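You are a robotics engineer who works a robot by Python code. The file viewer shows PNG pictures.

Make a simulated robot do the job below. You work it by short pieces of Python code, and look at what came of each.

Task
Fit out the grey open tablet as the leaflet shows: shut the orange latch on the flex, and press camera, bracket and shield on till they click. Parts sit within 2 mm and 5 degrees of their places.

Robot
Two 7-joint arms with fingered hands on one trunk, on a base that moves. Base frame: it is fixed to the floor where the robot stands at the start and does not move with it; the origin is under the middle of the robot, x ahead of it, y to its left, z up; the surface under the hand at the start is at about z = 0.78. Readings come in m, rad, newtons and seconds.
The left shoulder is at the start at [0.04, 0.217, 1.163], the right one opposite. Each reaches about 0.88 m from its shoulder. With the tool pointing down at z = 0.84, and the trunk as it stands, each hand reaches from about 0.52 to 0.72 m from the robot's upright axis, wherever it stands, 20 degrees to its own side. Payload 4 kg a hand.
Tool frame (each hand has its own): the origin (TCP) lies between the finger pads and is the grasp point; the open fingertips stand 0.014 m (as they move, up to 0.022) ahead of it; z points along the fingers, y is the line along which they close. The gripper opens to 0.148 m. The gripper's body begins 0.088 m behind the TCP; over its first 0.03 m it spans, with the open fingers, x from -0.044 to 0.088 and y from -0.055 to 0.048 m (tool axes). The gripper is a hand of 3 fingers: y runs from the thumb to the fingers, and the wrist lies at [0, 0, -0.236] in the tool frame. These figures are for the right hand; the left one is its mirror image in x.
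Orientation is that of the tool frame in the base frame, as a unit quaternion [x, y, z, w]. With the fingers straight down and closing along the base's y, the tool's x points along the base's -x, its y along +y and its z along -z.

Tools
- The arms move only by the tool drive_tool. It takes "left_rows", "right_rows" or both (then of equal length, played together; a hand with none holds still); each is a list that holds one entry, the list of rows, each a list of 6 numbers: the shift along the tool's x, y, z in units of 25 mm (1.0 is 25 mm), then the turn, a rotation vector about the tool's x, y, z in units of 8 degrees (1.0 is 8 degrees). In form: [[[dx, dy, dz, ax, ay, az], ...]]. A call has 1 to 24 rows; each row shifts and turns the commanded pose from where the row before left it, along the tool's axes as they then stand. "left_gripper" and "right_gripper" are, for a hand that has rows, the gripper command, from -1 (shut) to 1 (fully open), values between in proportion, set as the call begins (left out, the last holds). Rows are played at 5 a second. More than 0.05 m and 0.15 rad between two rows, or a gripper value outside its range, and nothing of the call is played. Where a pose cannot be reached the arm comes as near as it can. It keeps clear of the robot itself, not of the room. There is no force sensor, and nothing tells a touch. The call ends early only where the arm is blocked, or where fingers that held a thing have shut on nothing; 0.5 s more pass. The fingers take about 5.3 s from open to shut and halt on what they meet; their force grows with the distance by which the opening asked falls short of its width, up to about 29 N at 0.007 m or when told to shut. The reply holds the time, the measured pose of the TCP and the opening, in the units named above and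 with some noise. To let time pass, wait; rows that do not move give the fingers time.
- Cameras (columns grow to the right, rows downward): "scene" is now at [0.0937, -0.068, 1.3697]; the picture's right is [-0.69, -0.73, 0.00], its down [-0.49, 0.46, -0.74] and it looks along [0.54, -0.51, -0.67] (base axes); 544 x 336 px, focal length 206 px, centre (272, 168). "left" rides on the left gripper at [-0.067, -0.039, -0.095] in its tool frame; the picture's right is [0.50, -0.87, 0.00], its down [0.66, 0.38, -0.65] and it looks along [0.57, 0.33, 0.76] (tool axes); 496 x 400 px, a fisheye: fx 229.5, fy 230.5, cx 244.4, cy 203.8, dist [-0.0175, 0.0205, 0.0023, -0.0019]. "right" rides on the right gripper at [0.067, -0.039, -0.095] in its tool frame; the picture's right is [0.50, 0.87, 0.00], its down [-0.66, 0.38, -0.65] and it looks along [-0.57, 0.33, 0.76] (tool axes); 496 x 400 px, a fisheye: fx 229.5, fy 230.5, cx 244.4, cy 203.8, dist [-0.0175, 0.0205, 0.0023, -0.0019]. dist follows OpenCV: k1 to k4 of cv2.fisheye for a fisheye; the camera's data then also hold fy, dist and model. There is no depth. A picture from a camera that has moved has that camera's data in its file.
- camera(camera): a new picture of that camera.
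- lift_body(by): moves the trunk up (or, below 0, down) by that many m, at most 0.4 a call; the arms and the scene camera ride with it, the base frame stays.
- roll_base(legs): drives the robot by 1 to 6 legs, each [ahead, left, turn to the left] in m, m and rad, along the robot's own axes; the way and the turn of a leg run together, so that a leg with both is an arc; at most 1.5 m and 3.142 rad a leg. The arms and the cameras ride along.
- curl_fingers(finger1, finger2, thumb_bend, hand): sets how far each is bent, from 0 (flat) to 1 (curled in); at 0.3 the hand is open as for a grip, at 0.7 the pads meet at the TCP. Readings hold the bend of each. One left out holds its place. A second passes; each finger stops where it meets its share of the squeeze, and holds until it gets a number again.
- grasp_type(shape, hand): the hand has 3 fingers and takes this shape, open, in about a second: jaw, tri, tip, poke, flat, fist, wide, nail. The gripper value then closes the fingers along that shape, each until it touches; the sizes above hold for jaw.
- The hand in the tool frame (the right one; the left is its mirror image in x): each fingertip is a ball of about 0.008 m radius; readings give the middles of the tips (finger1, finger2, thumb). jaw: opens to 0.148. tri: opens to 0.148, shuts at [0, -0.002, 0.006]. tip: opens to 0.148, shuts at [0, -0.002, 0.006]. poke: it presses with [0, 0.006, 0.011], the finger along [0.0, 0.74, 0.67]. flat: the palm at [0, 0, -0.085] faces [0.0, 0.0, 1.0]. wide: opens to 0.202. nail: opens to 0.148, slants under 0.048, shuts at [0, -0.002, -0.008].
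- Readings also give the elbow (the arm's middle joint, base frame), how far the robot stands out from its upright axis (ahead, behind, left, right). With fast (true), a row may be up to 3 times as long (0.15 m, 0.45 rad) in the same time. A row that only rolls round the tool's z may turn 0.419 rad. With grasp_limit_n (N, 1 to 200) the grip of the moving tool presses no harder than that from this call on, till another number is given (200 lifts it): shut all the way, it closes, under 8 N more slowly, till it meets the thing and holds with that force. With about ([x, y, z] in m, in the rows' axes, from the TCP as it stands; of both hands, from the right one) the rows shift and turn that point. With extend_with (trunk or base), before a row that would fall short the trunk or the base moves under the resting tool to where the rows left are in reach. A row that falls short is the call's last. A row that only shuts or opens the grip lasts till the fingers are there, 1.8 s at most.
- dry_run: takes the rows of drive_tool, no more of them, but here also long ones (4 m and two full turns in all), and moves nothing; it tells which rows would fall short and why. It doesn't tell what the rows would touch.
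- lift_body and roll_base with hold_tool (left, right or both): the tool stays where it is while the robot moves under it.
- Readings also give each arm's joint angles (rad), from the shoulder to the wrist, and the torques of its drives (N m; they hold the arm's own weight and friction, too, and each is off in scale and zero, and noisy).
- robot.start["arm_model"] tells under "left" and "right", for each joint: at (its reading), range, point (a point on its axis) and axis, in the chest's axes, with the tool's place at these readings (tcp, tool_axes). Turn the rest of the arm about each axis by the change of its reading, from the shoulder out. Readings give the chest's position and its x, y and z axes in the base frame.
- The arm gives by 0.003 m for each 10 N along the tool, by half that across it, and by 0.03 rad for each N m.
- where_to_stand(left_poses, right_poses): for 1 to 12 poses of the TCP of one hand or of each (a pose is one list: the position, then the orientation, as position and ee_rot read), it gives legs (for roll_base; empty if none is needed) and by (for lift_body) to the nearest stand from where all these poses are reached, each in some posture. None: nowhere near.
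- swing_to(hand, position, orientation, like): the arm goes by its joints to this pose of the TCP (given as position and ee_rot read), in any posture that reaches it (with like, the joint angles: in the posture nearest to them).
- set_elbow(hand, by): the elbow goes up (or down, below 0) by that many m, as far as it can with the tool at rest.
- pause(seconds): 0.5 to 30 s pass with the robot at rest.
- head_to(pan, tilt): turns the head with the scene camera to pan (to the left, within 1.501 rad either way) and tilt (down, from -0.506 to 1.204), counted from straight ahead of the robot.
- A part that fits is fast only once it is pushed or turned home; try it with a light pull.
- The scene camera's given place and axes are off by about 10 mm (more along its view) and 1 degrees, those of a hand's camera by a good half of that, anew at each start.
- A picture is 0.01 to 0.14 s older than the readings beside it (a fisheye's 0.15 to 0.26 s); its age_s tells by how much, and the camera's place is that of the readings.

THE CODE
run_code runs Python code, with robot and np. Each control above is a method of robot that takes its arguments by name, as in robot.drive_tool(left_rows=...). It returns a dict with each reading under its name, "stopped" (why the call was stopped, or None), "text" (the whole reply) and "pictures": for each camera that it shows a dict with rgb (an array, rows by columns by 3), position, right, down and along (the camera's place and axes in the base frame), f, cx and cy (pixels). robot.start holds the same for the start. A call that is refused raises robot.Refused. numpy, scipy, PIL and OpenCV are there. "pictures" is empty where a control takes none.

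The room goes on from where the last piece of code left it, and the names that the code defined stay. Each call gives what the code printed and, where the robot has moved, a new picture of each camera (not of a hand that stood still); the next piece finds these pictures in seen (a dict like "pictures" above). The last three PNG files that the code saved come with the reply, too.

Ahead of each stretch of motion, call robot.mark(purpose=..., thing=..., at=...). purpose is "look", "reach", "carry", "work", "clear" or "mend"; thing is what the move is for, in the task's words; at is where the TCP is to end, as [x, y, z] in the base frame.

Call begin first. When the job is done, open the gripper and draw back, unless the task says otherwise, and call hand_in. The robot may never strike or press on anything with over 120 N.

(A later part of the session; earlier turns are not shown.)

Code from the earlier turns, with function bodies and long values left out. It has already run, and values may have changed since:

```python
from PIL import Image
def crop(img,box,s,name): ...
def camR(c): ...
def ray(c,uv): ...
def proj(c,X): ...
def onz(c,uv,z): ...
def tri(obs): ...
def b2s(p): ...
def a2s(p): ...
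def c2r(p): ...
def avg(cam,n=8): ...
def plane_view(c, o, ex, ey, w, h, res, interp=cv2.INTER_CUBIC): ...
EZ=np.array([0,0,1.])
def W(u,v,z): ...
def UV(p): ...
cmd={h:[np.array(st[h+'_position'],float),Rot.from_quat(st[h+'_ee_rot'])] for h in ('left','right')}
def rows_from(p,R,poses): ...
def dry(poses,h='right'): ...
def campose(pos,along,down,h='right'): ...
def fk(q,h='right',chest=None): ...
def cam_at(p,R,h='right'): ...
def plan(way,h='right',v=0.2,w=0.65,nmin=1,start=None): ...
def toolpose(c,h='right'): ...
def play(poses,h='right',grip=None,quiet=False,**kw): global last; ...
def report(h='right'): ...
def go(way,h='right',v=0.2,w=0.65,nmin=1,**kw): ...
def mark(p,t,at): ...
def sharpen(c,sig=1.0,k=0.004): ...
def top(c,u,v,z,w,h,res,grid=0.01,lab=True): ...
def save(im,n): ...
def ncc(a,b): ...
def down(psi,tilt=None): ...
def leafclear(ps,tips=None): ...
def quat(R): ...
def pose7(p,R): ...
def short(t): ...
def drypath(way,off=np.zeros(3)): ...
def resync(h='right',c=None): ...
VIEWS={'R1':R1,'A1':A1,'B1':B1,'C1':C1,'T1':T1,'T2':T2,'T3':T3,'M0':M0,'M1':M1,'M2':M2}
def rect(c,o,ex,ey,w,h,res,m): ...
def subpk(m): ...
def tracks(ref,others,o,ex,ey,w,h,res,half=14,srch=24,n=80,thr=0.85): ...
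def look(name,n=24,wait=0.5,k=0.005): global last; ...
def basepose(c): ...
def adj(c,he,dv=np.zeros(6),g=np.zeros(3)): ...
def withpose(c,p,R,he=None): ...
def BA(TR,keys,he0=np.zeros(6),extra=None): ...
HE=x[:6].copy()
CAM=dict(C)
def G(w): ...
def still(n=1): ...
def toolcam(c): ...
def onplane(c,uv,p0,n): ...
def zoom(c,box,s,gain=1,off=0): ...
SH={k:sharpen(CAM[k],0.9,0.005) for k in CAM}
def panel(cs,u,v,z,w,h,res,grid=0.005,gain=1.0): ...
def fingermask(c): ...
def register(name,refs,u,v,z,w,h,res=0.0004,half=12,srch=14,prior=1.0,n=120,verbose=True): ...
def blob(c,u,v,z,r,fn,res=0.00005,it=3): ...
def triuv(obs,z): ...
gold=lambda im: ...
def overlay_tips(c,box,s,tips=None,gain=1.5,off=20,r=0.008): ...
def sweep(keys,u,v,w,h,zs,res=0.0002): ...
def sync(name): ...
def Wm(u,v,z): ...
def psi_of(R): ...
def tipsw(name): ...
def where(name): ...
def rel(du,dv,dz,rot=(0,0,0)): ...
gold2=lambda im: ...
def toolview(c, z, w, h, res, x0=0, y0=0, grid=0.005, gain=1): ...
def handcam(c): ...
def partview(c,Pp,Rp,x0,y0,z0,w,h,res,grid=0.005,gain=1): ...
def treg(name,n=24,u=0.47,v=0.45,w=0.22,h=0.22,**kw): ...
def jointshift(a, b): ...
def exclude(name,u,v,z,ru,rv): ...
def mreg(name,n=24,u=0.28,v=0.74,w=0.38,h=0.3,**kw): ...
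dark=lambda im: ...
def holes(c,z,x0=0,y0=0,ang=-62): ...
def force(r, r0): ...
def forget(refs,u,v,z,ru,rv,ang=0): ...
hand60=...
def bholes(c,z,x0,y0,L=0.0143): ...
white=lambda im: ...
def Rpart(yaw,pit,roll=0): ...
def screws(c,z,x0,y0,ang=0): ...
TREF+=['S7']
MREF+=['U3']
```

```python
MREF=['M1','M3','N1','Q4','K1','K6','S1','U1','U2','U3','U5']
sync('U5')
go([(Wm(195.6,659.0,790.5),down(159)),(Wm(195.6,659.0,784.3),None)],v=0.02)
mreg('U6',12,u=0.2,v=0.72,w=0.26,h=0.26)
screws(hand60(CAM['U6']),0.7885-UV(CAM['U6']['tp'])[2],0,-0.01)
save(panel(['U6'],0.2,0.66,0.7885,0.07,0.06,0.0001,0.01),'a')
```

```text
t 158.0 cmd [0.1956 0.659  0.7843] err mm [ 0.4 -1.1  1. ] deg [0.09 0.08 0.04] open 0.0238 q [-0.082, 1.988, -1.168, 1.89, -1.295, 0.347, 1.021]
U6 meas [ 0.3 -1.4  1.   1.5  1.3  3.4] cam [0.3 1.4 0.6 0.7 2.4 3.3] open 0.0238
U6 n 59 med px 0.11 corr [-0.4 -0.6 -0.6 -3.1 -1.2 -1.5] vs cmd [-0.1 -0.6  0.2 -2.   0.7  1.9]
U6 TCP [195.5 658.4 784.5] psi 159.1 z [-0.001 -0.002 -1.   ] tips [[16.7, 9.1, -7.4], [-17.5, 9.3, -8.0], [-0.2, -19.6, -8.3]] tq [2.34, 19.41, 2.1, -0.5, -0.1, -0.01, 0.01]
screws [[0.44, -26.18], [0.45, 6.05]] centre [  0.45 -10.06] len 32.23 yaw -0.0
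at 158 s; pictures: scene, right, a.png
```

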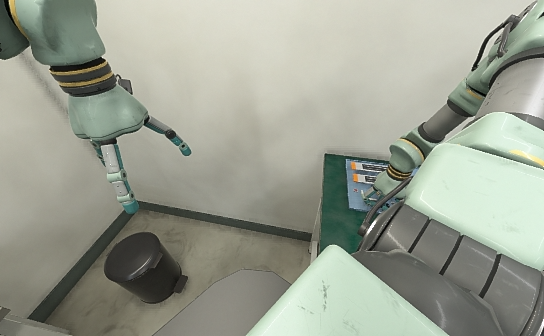

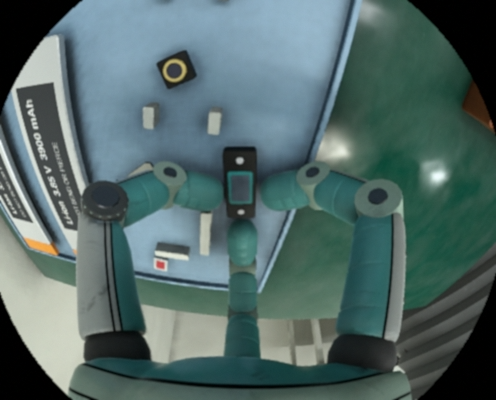

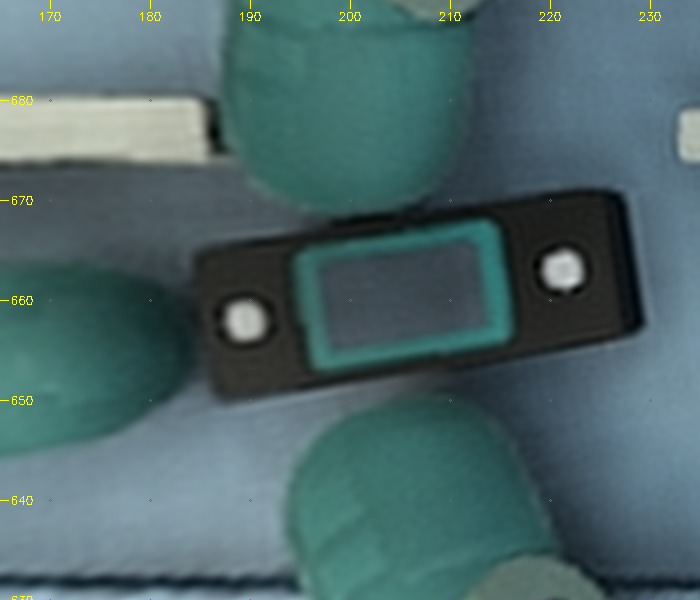

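```python
go([rel(0,0.4,0)],nmin=1,grip=-1,grasp_limit_n=5,quiet=True); last=robot.pause(seconds=0.5); print(last['right_opening'],last['right_fingertips'])
if last['right_opening']>0.011:
    mark('carry','speaker',Wm(308,413,813))
    go([rel(0,0,16)],v=0.04,nmin=2,quiet=True)
    look('U7',8); CAM['U7']=adj(VIEWS['U7'],HE)
    cH,yH=screws(hand60(CAM['U7']),0.0045,0,-0.012)
    if abs(cH[1]+12)<3 and abs(yH)<6:
        tg=(Wm(307.5-cH[0],401.3-cH[1],823),down(59.75-yH))
        ps=plan([(Wm(203,640,830),down(152)),(Wm(300,432,838),down(66)),tg],v=0.18,w=0.62); t=short(dry(ps+[(tg[0]-0.011*EZ,tg[1])])); print(t,len(ps))
        if t.startswith('every'):
            play(ps)
            TREF+=['T3']
            treg('U8',24,u=0.40,v=0.45,w=0.28)
            screws(hand60(CAM['U8']),0.0045,*(cH/1000))
            save(panel(['U8','T1'],0.3075,0.407,0.8095,0.05,0.08,0.00008,gain=1.3),'a')
```

```text
0.0176 [[0.0142, 0.009, -0.0082], [-0.0128, 0.0076, -0.0091], [-0.0004, -0.017, -0.0083]]
U7 meas [ 0.4 -0.4  0.2  1.5  1.3  3.4] cam [ 1.   0.8 -0.8  1.5  3.7  3.6] open 0.017
screws [[-0.02, -26.23], [-0.2, 4.43]] centre [ -0.11 -10.9 ] len 30.66 yaw 0.3
every row is in reach 15
t 165.2 cmd [0.3076 0.4122 0.823 ] err mm [ 0.2 -0.7 -1.8] deg [-0.05 -0.34  0.39] open 0.0174 q [0.323, 2.142, -2.246, 2.395, -0.663, -0.424, 1.976]
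U8 meas [ 0.1 -0.4 -1.9  5.6 -2.9  5. ] cam [ 0.7  0.4 -0.3  8.5 -5.2  4.8] open 0.0174
U8 n 71 med px 0.11 corr [ 0.4 -1.2  0.7 -1.5 -1.9  1.7] vs cmd [ 0.7 -1.2 -0.4  5.6 -5.9  6.6]
U8 TCP [308.3 411.  822.6] psi 59.8 z [ 0.006  0.006 -1.   ] tips [[14.2, 9.0, -8.2], [-13.2, 7.1, -9.2], [0.5, -17.1, -8.7]] tq [-4.42, 14.84, -1.32, 1.83, -0.04, -0.08, 0.02]
screws [[-0.24, -26.03], [-0.76, 4.02]] centre [ -0.5 -11. ] len 30.06 yaw 1.0
at 166 s; pictures: scene, right, a.png
```

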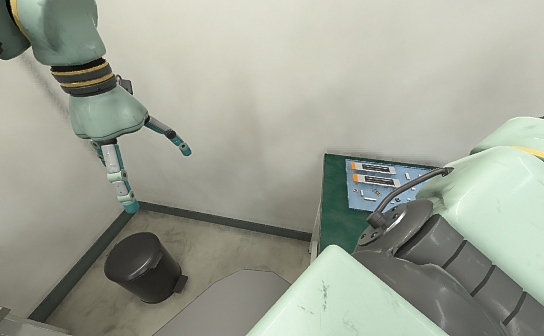

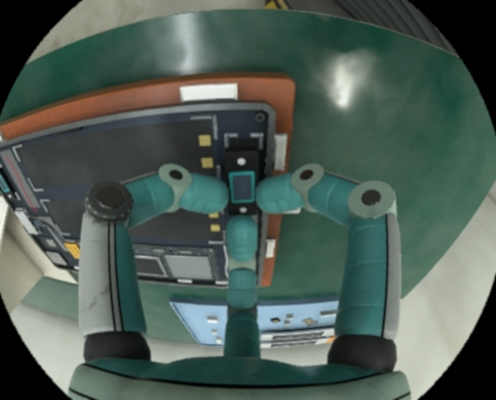

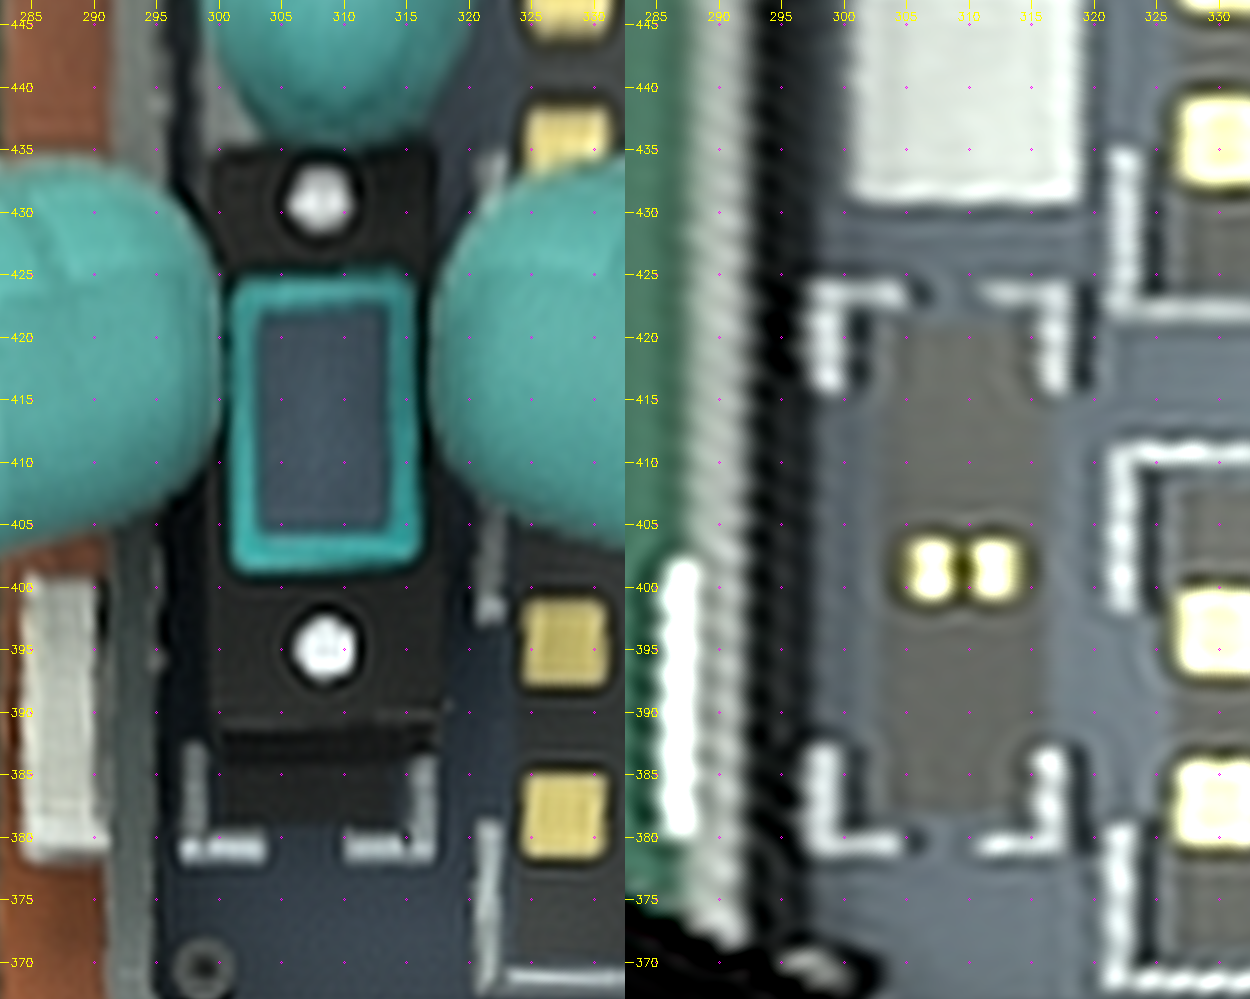

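```python
TREF+=['U8']; forget(['U8'],307.8,400,827,9,21)
sync('U8')
go([(Wm(308.05,412.3,817.5),down(58.7)),(Wm(308.05,412.3,813.5),None)],v=0.02)
treg('U9',16,u=0.40,v=0.45,w=0.28)
screws(hand60(CAM['U9']),0.0045,*(cH/1000))
cW,yW=screws(CAM['U9'],UV(CAM['U9']['tp'])[2]+0.0046,0.3073,0.4013)
save(panel(['U9'],0.3075,0.407,0.8095,0.05,0.08,0.00008,gain=1.4),'a')
```

```text
t 166.7 cmd [0.308  0.4123 0.8135] err mm [ 0.2  0.2 -0.5] deg [ 0.05  0.34 -0.02] open 0.0174 q [0.361, 2.121, -2.269, 2.374, -0.656, -0.428, 1.991]
U9 meas [ 0.3  0.3 -0.4  2.9  5.6 -0.3] cam [ 0.1  1.2  0.3  3.6  4.7 -2. ] open 0.0174
U9 n 78 med px 0.11 corr [ 0.2 -0.7  0.  -0.5 -3.  -0.3] vs cmd [ 0.4 -0.  -0.   2.8  2.2 -1.4]
U9 TCP [308.4 412.3 813.5] psi 58.6 z [-0.002  0.003 -1.   ] tips [[14.2, 9.0, -8.2], [-13.2, 7.1, -9.2], [0.5, -17.1, -8.7]] tq [-4.68, 14.32, -1.27, 1.38, -0.08, -0.03, 0.0]
screws [[-0.24, -26.02], [-0.77, 4.02]] centre [ -0.51 -11.  ] len 30.04 yaw 1.0
screws [[307.56, 386.16], [307.76, 416.23]] centre [307.66 401.2 ] len 30.06 yaw -0.4
at 167 s; pictures: scene, right, a.png
```

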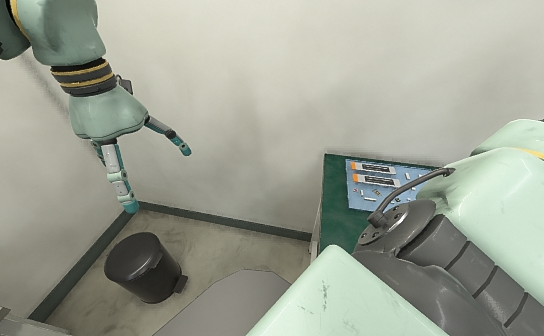

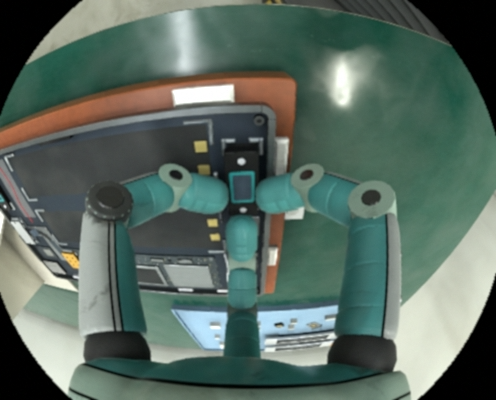

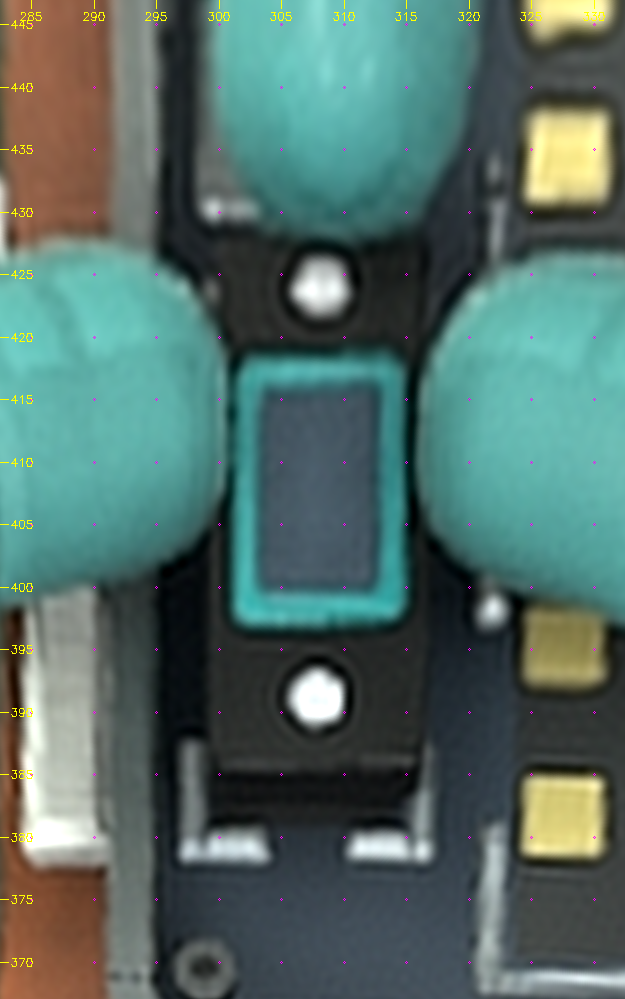

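```python
go([rel(-0.3,0,-1.3)],v=0.01,nmin=2,quiet=True)
mark('clear','speaker',cmd['right'][0])
play(still(1),grip=G(0.024),quiet=True)
treg('U10',16,u=0.40,v=0.45,w=0.28)
cW,yW=screws(CAM['U10'],0.812,0.3073,0.4013)
save(panel(['U10'],0.3075,0.407,0.8095,0.05,0.08,0.00009,gain=1.4),'a')
if np.hypot(cW[0]-307.3,cW[1]-401.3)<1.0 and abs(yW)<2:
    mark('reach','red part',Wm(126,710,790))
    go([rel(0,0,14),(Wm(309,505,834),down(62))],v=0.12)
    TREF+=['U10']; forget([k for k in TREF if k!='U10'],307.3,401.3,811,8,21)
    treg('U11',24,u=0.40,v=0.45,w=0.28)
    save(panel(['U11'],0.312,0.48,0.8095,0.06,0.09,0.00008,gain=1.3),'b')
    save(panel(['M1','U5','U6'],0.128,0.712,0.788,0.07,0.08,0.00012,0.005),'c')
```

```text
U10 meas [ 0.6  0.9 -1.   0.9  5.9 -0.3] cam [-0.5  1.2  1.   5.4  4.9 -1.7] open 0.0241
U10 n 75 med px 0.1 corr [ 0.5 -0.5 -0.  -1.2 -2.  -0.2] vs cmd [ 0.5  0.5 -0.   2.   3.4 -1.2]
U10 TCP [308.3 412.8 812.2] psi 58.6 z [-0.003  0.002 -1.   ] tips [[16.3, 10.2, -8.1], [-15.5, 9.0, -8.9], [-0.2, -19.5, -10.0]] tq [-3.73, 14.03, -1.59, 2.01, -0.16, 0.1, 0.0]
screws [[307.09, 386.72], [308.23, 419.05]] centre [307.66 402.88] len 32.35 yaw -2.0
at 170 s; pictures: scene, right, a.png
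```

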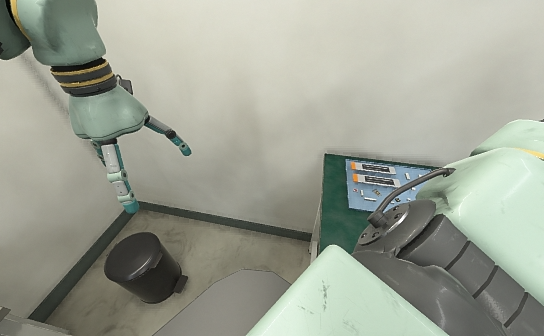

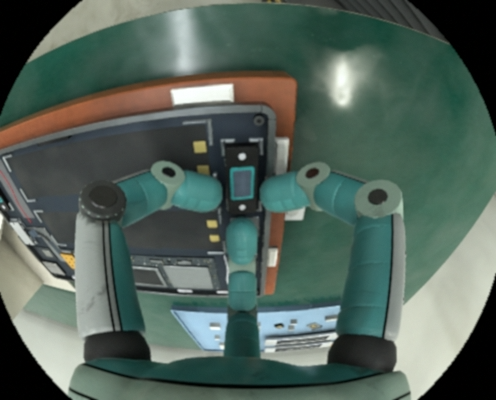

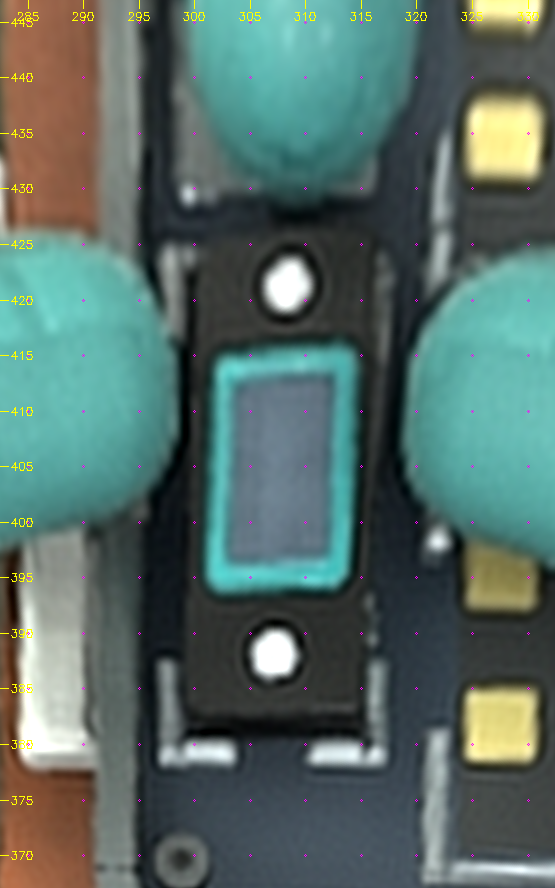

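```python
mark('work','speaker',Wm(307.3,402,812))
sync('U10')
go([rel(0,0,5),(Wm(307.5,404,817.5),None)],v=0.04,quiet=True)
r0=play(still(1),grip=G(0.001),quiet=True); print(r0['right_fingertips'])
go([(Wm(307.5,404,812.8),None),(Wm(307.3,402.3,811.4),down(60))],v=0.008); print(force(last,r0))
go([rel(0,0,7)],v=0.04,quiet=True)
mark('reach','red part',Wm(126,710,790))
go([rel(0,3,8),(Wm(309,470,834),down(62))],v=0.1,grip=G(0.024))
forget(TREF,307.3,401.3,811,8,21)
treg('U11',24,u=0.40,v=0.45,w=0.28)
cW,yW=screws(CAM['U11'],0.812,0.3073,0.4013)
save(panel(['U11'],0.312,0.43,0.8095,0.06,0.11,0.00009,gain=1.3),'b')
save(panel(['M1','U5','U6'],0.128,0.712,0.788,0.07,0.08,0.00012,0.005),'c')
```

```text
[[0.0065, 0.0043, -0.0073], [-0.0066, 0.0035, -0.0066], [-0.0001, -0.0081, -0.0068]]
t 173.9 cmd [0.3073 0.4023 0.8114] err mm [-0.2  0.5  0.2] deg [ 0.13  0.1  -0.29] open 0.0 q [0.367, 2.108, -2.307, 2.395, -0.646, -0.476, 1.97]
[-0.4  1.1  9.1]
t 176.2 cmd [0.309 0.47  0.834] err mm [-0.7  0.2 -1.9] deg [-0.36 -0.07 -0.44] open 0.0232 q [0.283, 2.21, -2.023, 2.283, -0.677, -0.148, 1.941]
U11 meas [-0.9  0.5 -2.2 -2.   0.3 -7.7] cam [ 0.5  0.8 -0.6 -4.  -2.2 -9.5] open 0.0232
U11 n 86 med px 0.1 corr [-0.  -0.3  0.4 -2.6 -1.5  0.2] vs cmd [-0.2  0.4 -1.  -5.6 -2.5 -8.4]
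U11 TCP [308.8 470.4 833. ] psi 61.5 z [ 0.002 -0.006 -1.   ] tips [[16.3, 9.4, -8.0], [-17.2, 10.0, -7.6], [-0.3, -20.4, -7.5]] tq [-3.64, 14.93, -1.3, 1.2, -0.15, -0.12, 0.03]
screws [[306.71, 385.73], [308.12, 418.12]] centre [307.41 401.93] len 32.42 yaw -2.5
at 177 s; pictures: scene, right, b.png, c.png
```

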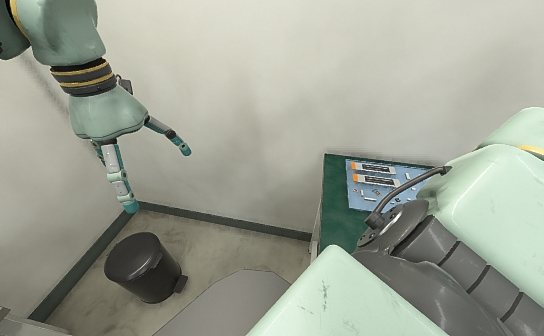

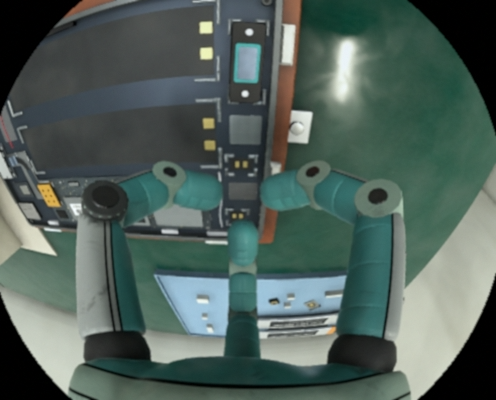

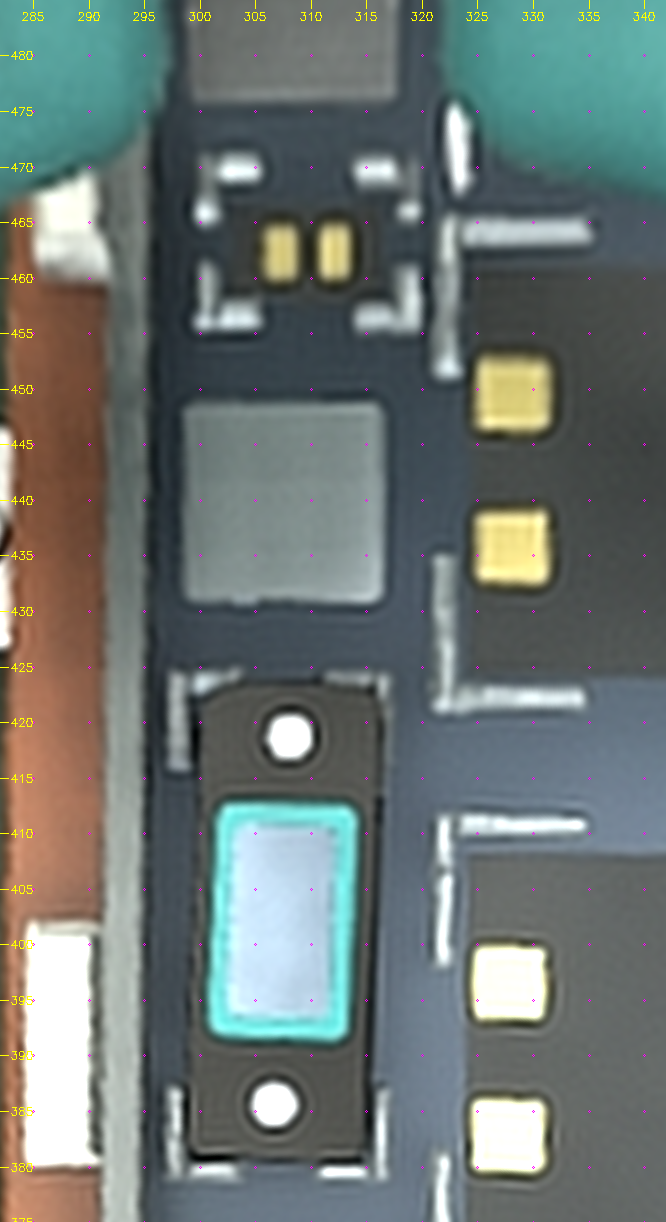

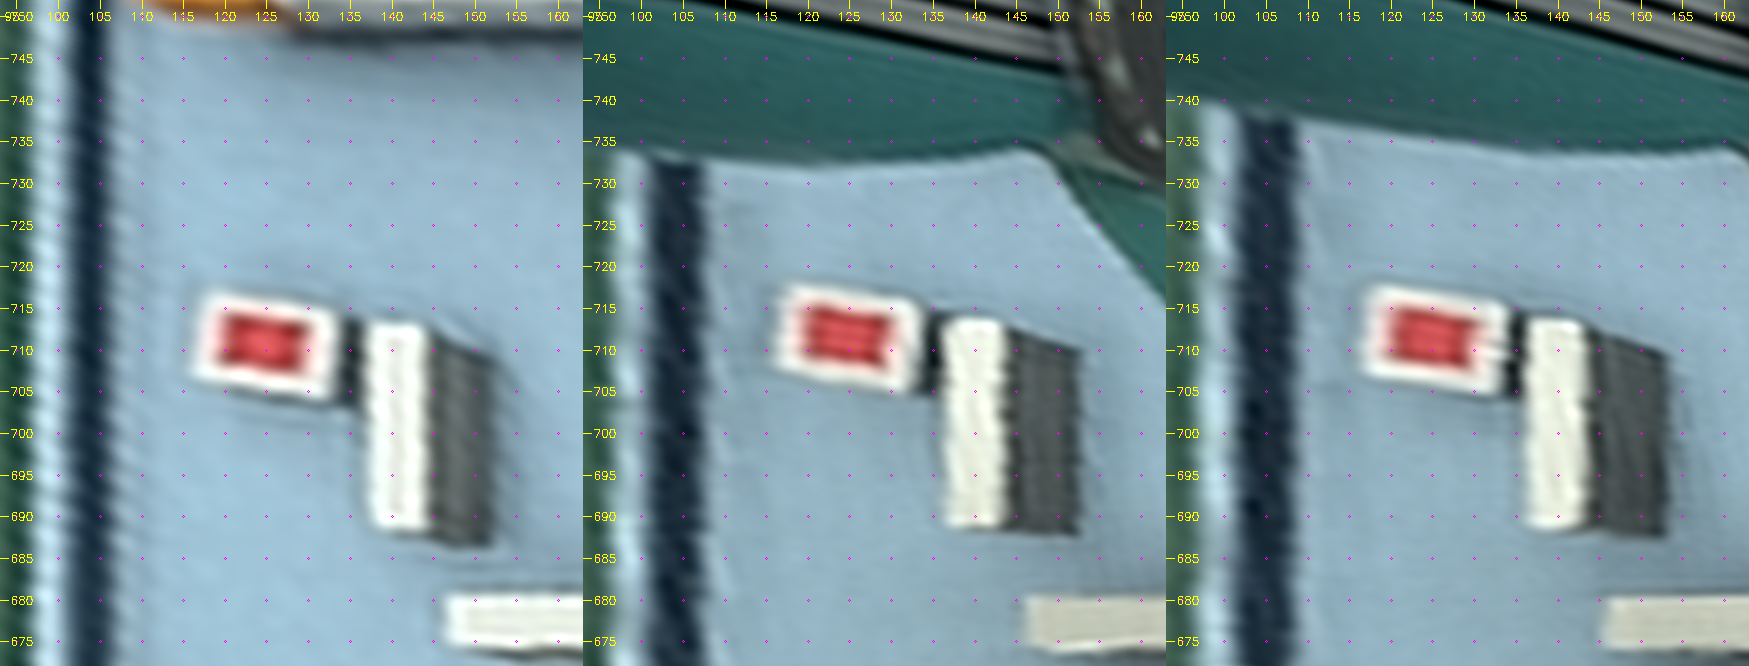

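```python
TREF+=['U11']; forget(['U11'],307.3,401.3,811,8,21)
sync('U11')
tg=(Wm(125.4,713.5,797),down(118))
ps=plan([(Wm(145,687,828),down(113)),tg],v=0.2); t=short(dry(ps)); print(len(ps),t)
if t.startswith('every'):
    play(ps)
    forget(['U5'],205.4,660.6,788,21,9,9)
    mreg('V1',24,u=0.2,v=0.72,w=0.28,h=0.3)
    save(panel(['V1'],0.128,0.712,0.788,0.07,0.07,0.00007,0.005),'a')
    red=lambda im:im[...,0]-im[...,1]-25
    print(triuv([(k,blob(CAM[k],0.125,0.711,0.788,0.008,red)) for k in ('M1','U5','U6','V1')],0.788))
```

```text
9 every row is in reach
t 179.8 cmd [0.1254 0.7135 0.797 ] err mm [-2.7 -1.5  1.4] deg [0.21 0.08 0.32] open 0.0232 q [-0.48, 2.053, -0.71, 1.763, -1.007, 0.443, 1.587]
V1 meas [-2.3 -1.8  1.5  3.7  1.4  5.6] cam [-1.8  0.3  0.7  3.9  2.3  5.8] open 0.0232
V1 n 39 med px 0.09 corr [ 0.4 -0.1 -0.5 -1.6  0.7  0.6] vs cmd [-1.7 -0.8  0.6  2.2  2.5  6.3]
V1 TCP [123.7 712.7 797.6] psi 118.4 z [-0.003  0.002 -1.   ] tips [[16.3, 9.4, -8.0], [-17.2, 10.0, -7.6], [-0.3, -20.4, -7.5]] tq [6.23, 16.67, 2.11, -1.18, -0.15, -0.01, 0.02]
(array([124.22, 711.44, 787.62]), [array([-0.2,  0.4]), array([ 0.4, -0. ]), array([0.2, 0.1]), array([-0.1,  0.2])])
at 180 s; pictures: scene, right, a.png
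```

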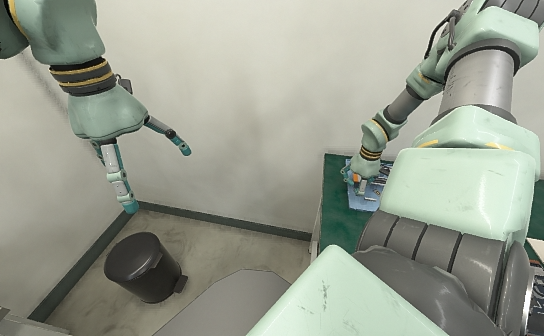

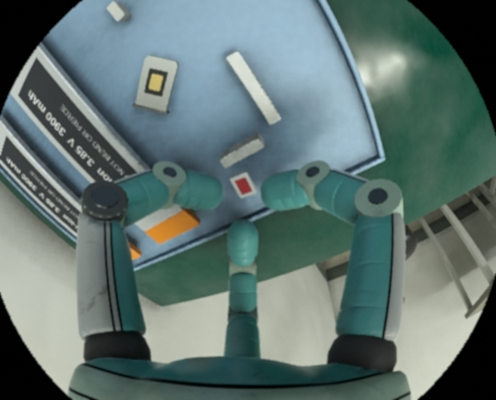

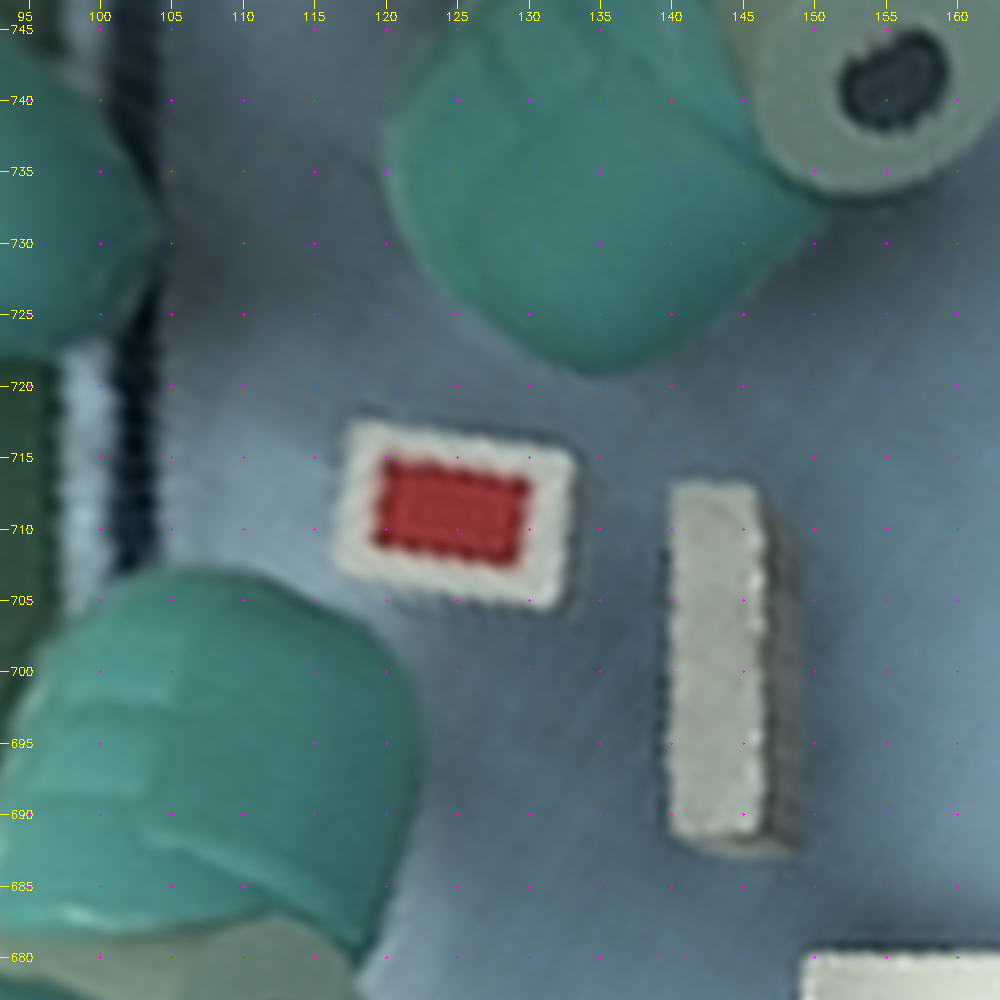

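```python
MREF+=['V1']; sync('V1')
go([(Wm(125.0,713.7,791),down(116)),(Wm(125.0,713.7,784.4),None)],v=0.02,grip=G(0.017))
mreg('V2',16,u=0.2,v=0.72,w=0.28,h=0.3); print(tipsw('V2'))
save(panel(['V2'],0.125,0.712,0.788,0.055,0.055,0.00007,0.005),'a')
```

```text
t 181.6 cmd [0.125  0.7137 0.7844] err mm [ 1.  -0.7  0.6] deg [-0.11 -0.04  0.24] open 0.018 q [-0.534, 2.028, -0.674, 1.737, -1.007, 0.431, 1.625]
V2 meas [ 1.2 -0.7  0.7 -1.9 -0.7  4.3] cam [-0.5  1.3  1.2  0.1  1.2  2. ] open 0.018
V2 n 50 med px 0.11 corr [-0.3 -0.1 -1.2 -1.7  1.   0.9] vs cmd [ 0.   0.2 -0.3 -2.6  1.2  4.1]
V2 TCP [125.  713.9 784.1] psi 116.2 z [-0.001 -0.003 -1.   ] tips [[13.8, 8.5, -8.4], [-14.1, 8.5, -8.4], [0.7, -16.9, -8.0]] tq [6.27, 15.66, 2.29, -0.69, -0.14, -0.13, 0.0]
[[123.5358 697.7733 792.5487]
 [111.203  722.7995 792.4999]
 [140.5284 720.7505 792.0691]]
at 182 s; pictures: scene, right, a.png
```

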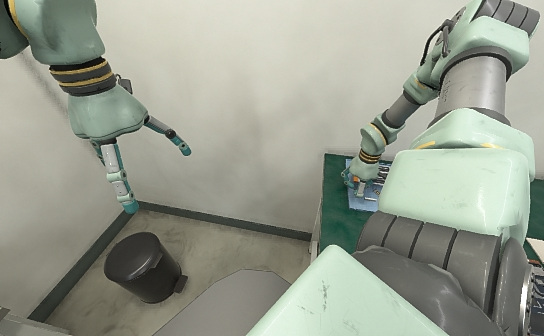

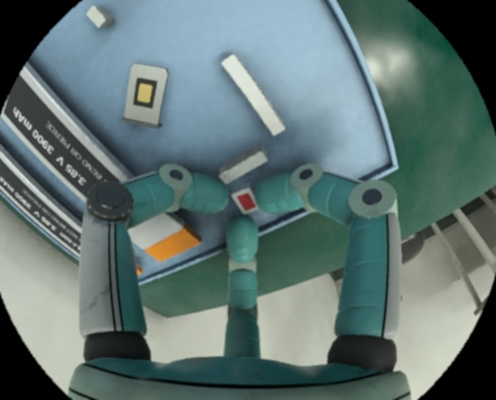

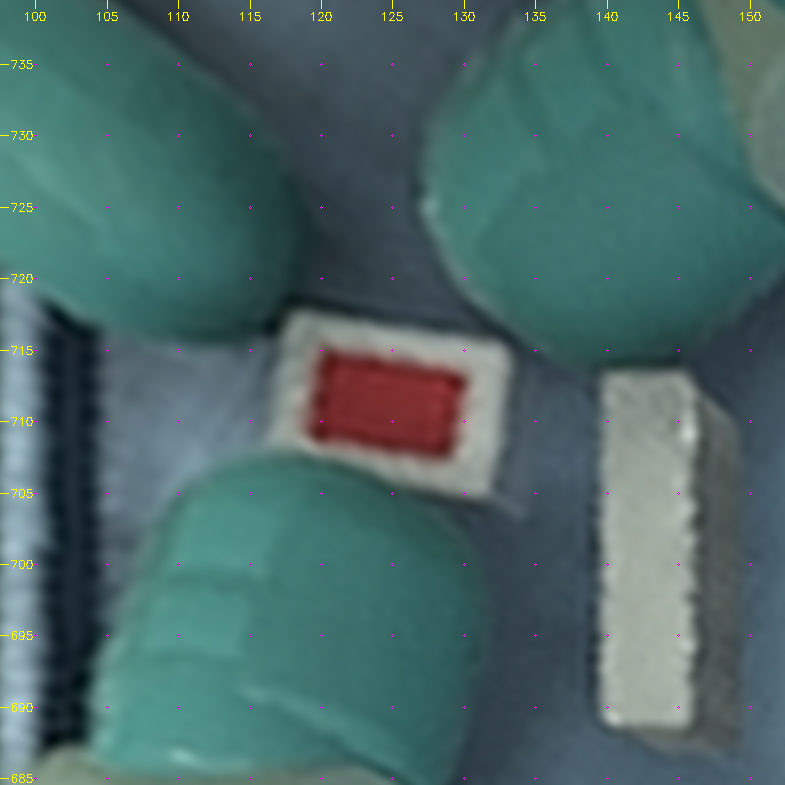

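```python
play(still(1),grip=-1,grasp_limit_n=5,quiet=True); print(last['right_opening'],last['right_fingertips'])
look('V3',12); CAM['V3']=adj(VIEWS['V3'],HE); SH['V3']=sharpen(CAM['V3'],0.9,0.005)
def hlook(name,n=16):
    look(name,n); CAM[name]=adj(VIEWS[name],HE); SH[name]=sharpen(CAM[name],0.9,0.005); where(name)
if last['right_opening']>0.006:
    mark('carry','red part',Wm(309.6,465.5,813))
    go([rel(0,0,16)],v=0.04,nmin=2,quiet=True)
    hlook('V4')
    save(panel([hand60(SH[k],124.5) for k in ('V2','V3','V4')],0,0,0.0037,0.036,0.036,0.00006,gain=1.3),'a')
```

```text
0.0117 [[0.0129, 0.0075, -0.0078], [-0.0112, 0.0061, -0.0078], [0.0004, -0.0144, -0.0084]]
V3 meas [-1.2 -0.6  1.5 -2.6  1.2  6.2] cam [-1.1  1.5  1.6 -0.   1.1  2.5] open 0.0116
V4 meas [ 0.4 -0.1  0.6  0.   0.   4.3] cam [ 0.2  2.1  1.4 -0.2  1.7  2.9] open 0.011
V4 TCP [125.3 714.7 801.4] psi 116.2 z [-0.001 -0.    -1.   ] tips [[12.9, 7.5, -7.8], [-10.6, 5.5, -7.5], [0.4, -14.4, -8.4]] tq [5.61, 17.17, 2.22, -1.61, -0.14, -0.05, -0.04]
at 185 s; pictures: scene, right, a.png
```

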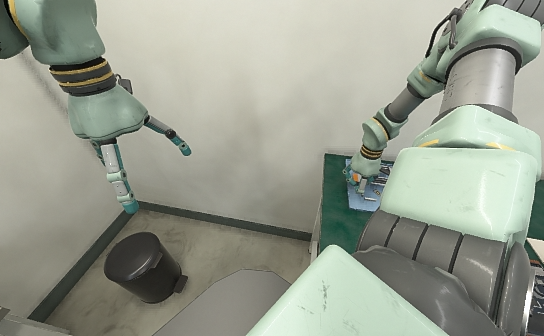

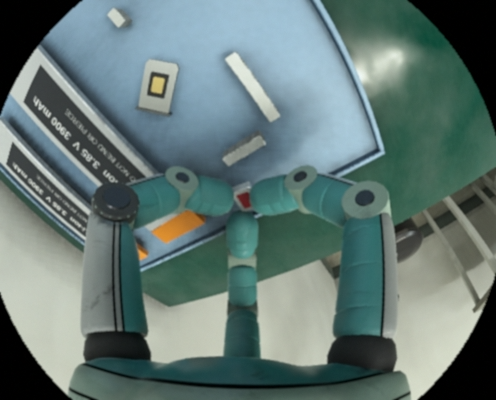

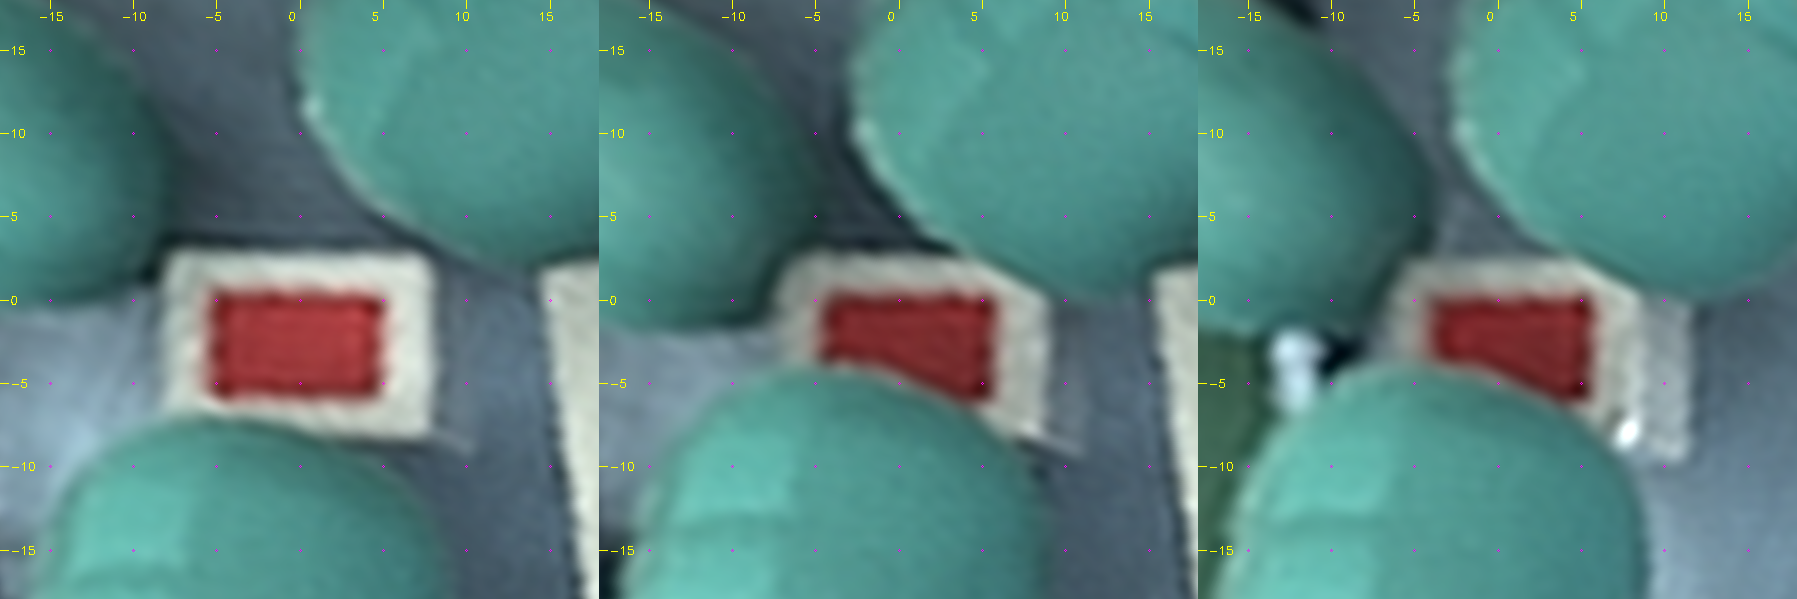

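```python
print(cmd['right'], UV(cmd['right'][0]))
print(list(VIEWS.keys()))
```

```text
[array([ 0.6648, -0.2882,  0.8004]), Rotation.from_matrix(array([[-0.9763, -0.2164,  0.    ],
                            [-0.2164,  0.9763,  0.    ],
                            [-0.    ,  0.    , -1.    ]]))] [0.125  0.7137 0.8004]
['R1', 'A1', 'B1', 'C1', 'T1', 'T2', 'T3', 'M0', 'M1', 'M2', 'M3', 'N1', 'N2', 'N3', 'N4', 'N5', 'N6', 'P1', 'P2', 'P3', 'P4', 'P5', 'P6', 'P7', 'P8', 'Q1', 'Q2', 'Q3', 'Q4', 'Q5', 'Q6', 'Q7', 'Q8', 'Q9', 'Q10', 'Q11', 'Q12', 'Q13', 'Q14', 'Q15', 'Q16', 'K1', 'K2', 'K3', 'K4', 'K5', 'K6', 'K7', 'K8', 'K9', 'K10', 'K11', 'K12', 'K13', 'K14', 'S1', 'S2', 'S3', 'S4', 'S5', 'S6', 'S7', 'U1', 'U2', 'U3', 'U4', 'U5', 'U6', 'U7', 'U8', 'U9', 'U10', 'U11', 'V1', 'V2', 'V3', 'V4']
at 185 s; pictures: none, as the robot has not moved
```

```python
save(panel(['T1','T2','T3'],0.312,0.485,0.8095,0.05,0.085,0.0001),'a')
save(panel([hand60(SH['V4'],124.5)],0,0,0.0037,0.05,0.05,0.0001),'b')
Image.fromarray(np.clip(SH['V4']['rgbf'],0,255).astype(np.uint8)).resize((992,800)).save('c.png')
print(TREF,MREF)
```

```text
['T1', 'T2', 'R1', 'A1', 'C1', 'P2', 'P4', 'P8', 'Q10', 'Q16', 'K14', 'K12', 'S7', 'T3', 'U8', 'U11'] ['M1', 'M3', 'N1', 'Q4', 'K1', 'K6', 'S1', 'U1', 'U2', 'U3', 'U5', 'V1']
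at 185 s; pictures: a.png, b.png, c.png
```

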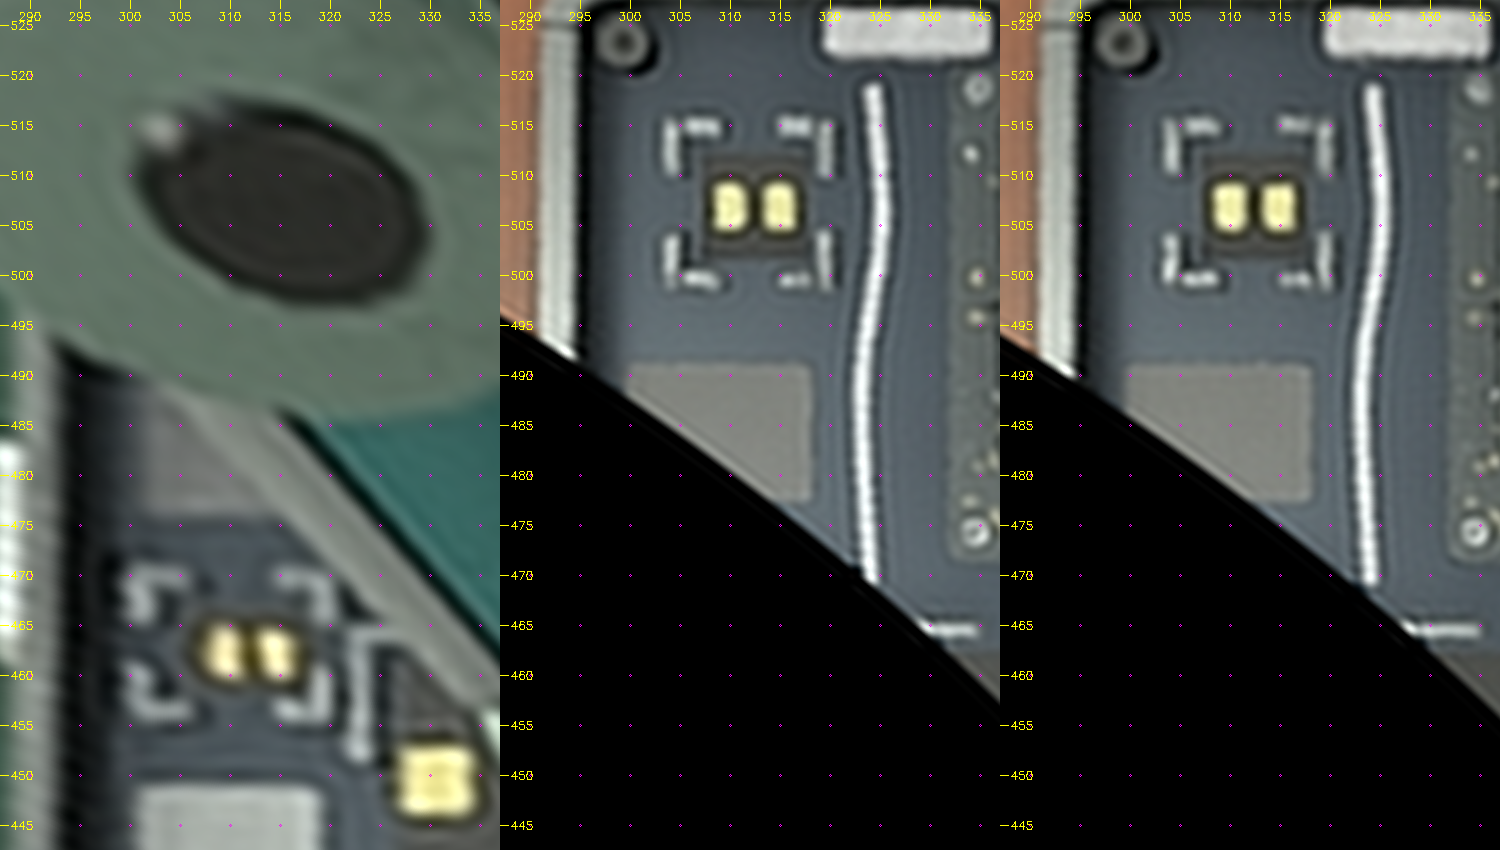

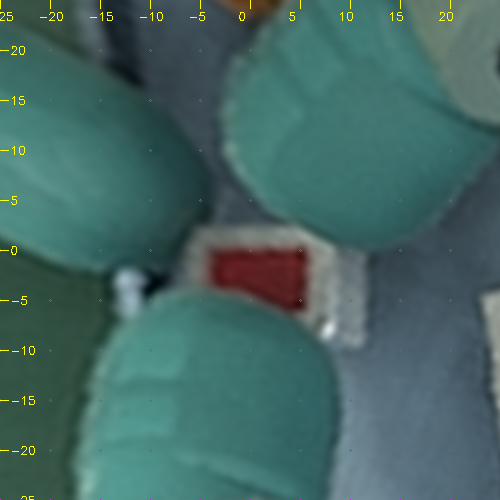

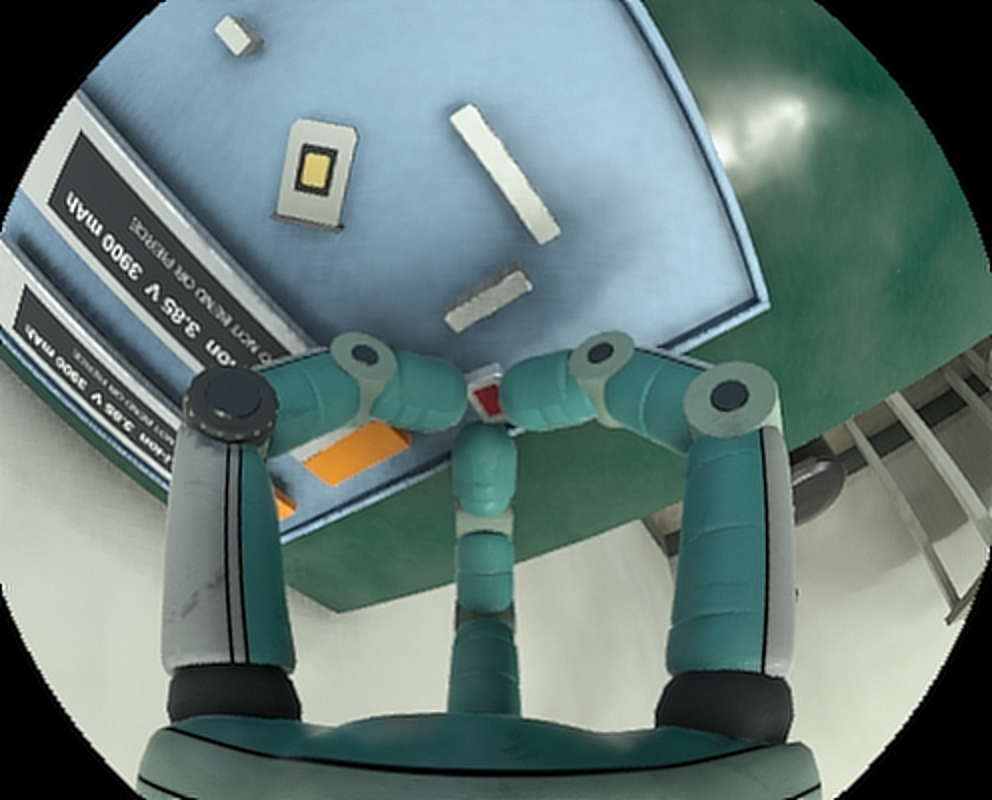

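```python
forget(MREF,124.6,711.2,788,12,10)
mark('carry','red motor',Wm(308.8,465.8,812.8))
ps=plan([(Wm(135,700,830),down(117)),(Wm(290,490,840),down(124)),(Wm(308.8,465.8,822),down(124.3))],v=0.2)
print(len(ps),short(dry(ps)))
play(ps)
treg('V5',24,u=0.36,v=0.45,w=0.2)
print(tipsw('V5').round(1))
save(np.hstack([panel([hand60(SH['V5'],124.3)],0,0,0.0037,0.04,0.04,0.00006),panel(['V5'],0.3096,0.463,0.8095,0.04,0.04,0.00006)]),'b')
Image.fromarray(np.clip(SH['V5']['rgbf'],0,255).astype(np.uint8)).resize((992,800)).save('c.png')
```

```text
10 every row is in reach
t 187.4 cmd [0.3088 0.4658 0.822 ] err mm [-0.2  1.1  1.6] deg [ 0.15 -0.06  0.18] open 0.011 q [-0.026, 2.101, -1.934, 2.288, -1.049, -0.431, 1.412]
V5 meas [-0.3  1.2  1.6  1.6 -3.7  3.1] cam [ 0.3  1.   3.1  2.6 -1.6  2.6] open 0.0111
V5 n 94 med px 0.08 corr [ 0.4 -1.5 -0.6 -0.7  1.5 -0.9] vs cmd [ 0.4 -0.4  1.7  1.5 -1.2  2. ]
V5 TCP [309.2 465.4 823.7] psi 124.4 z [ 0.001  0.001 -1.   ] tips [[11.6, 6.3, -8.2], [-10.6, 5.5, -7.5], [0.4, -14.4, -8.4]] tq [-2.6, 16.11, -1.88, 0.46, 0.0, -0.03, 0.05]
[[310.6 452.3 831.9]
 [298.7 471.  831.2]
 [321.3 473.2 832.2]]
at 188 s; pictures: scene, right, b.png, c.png
```

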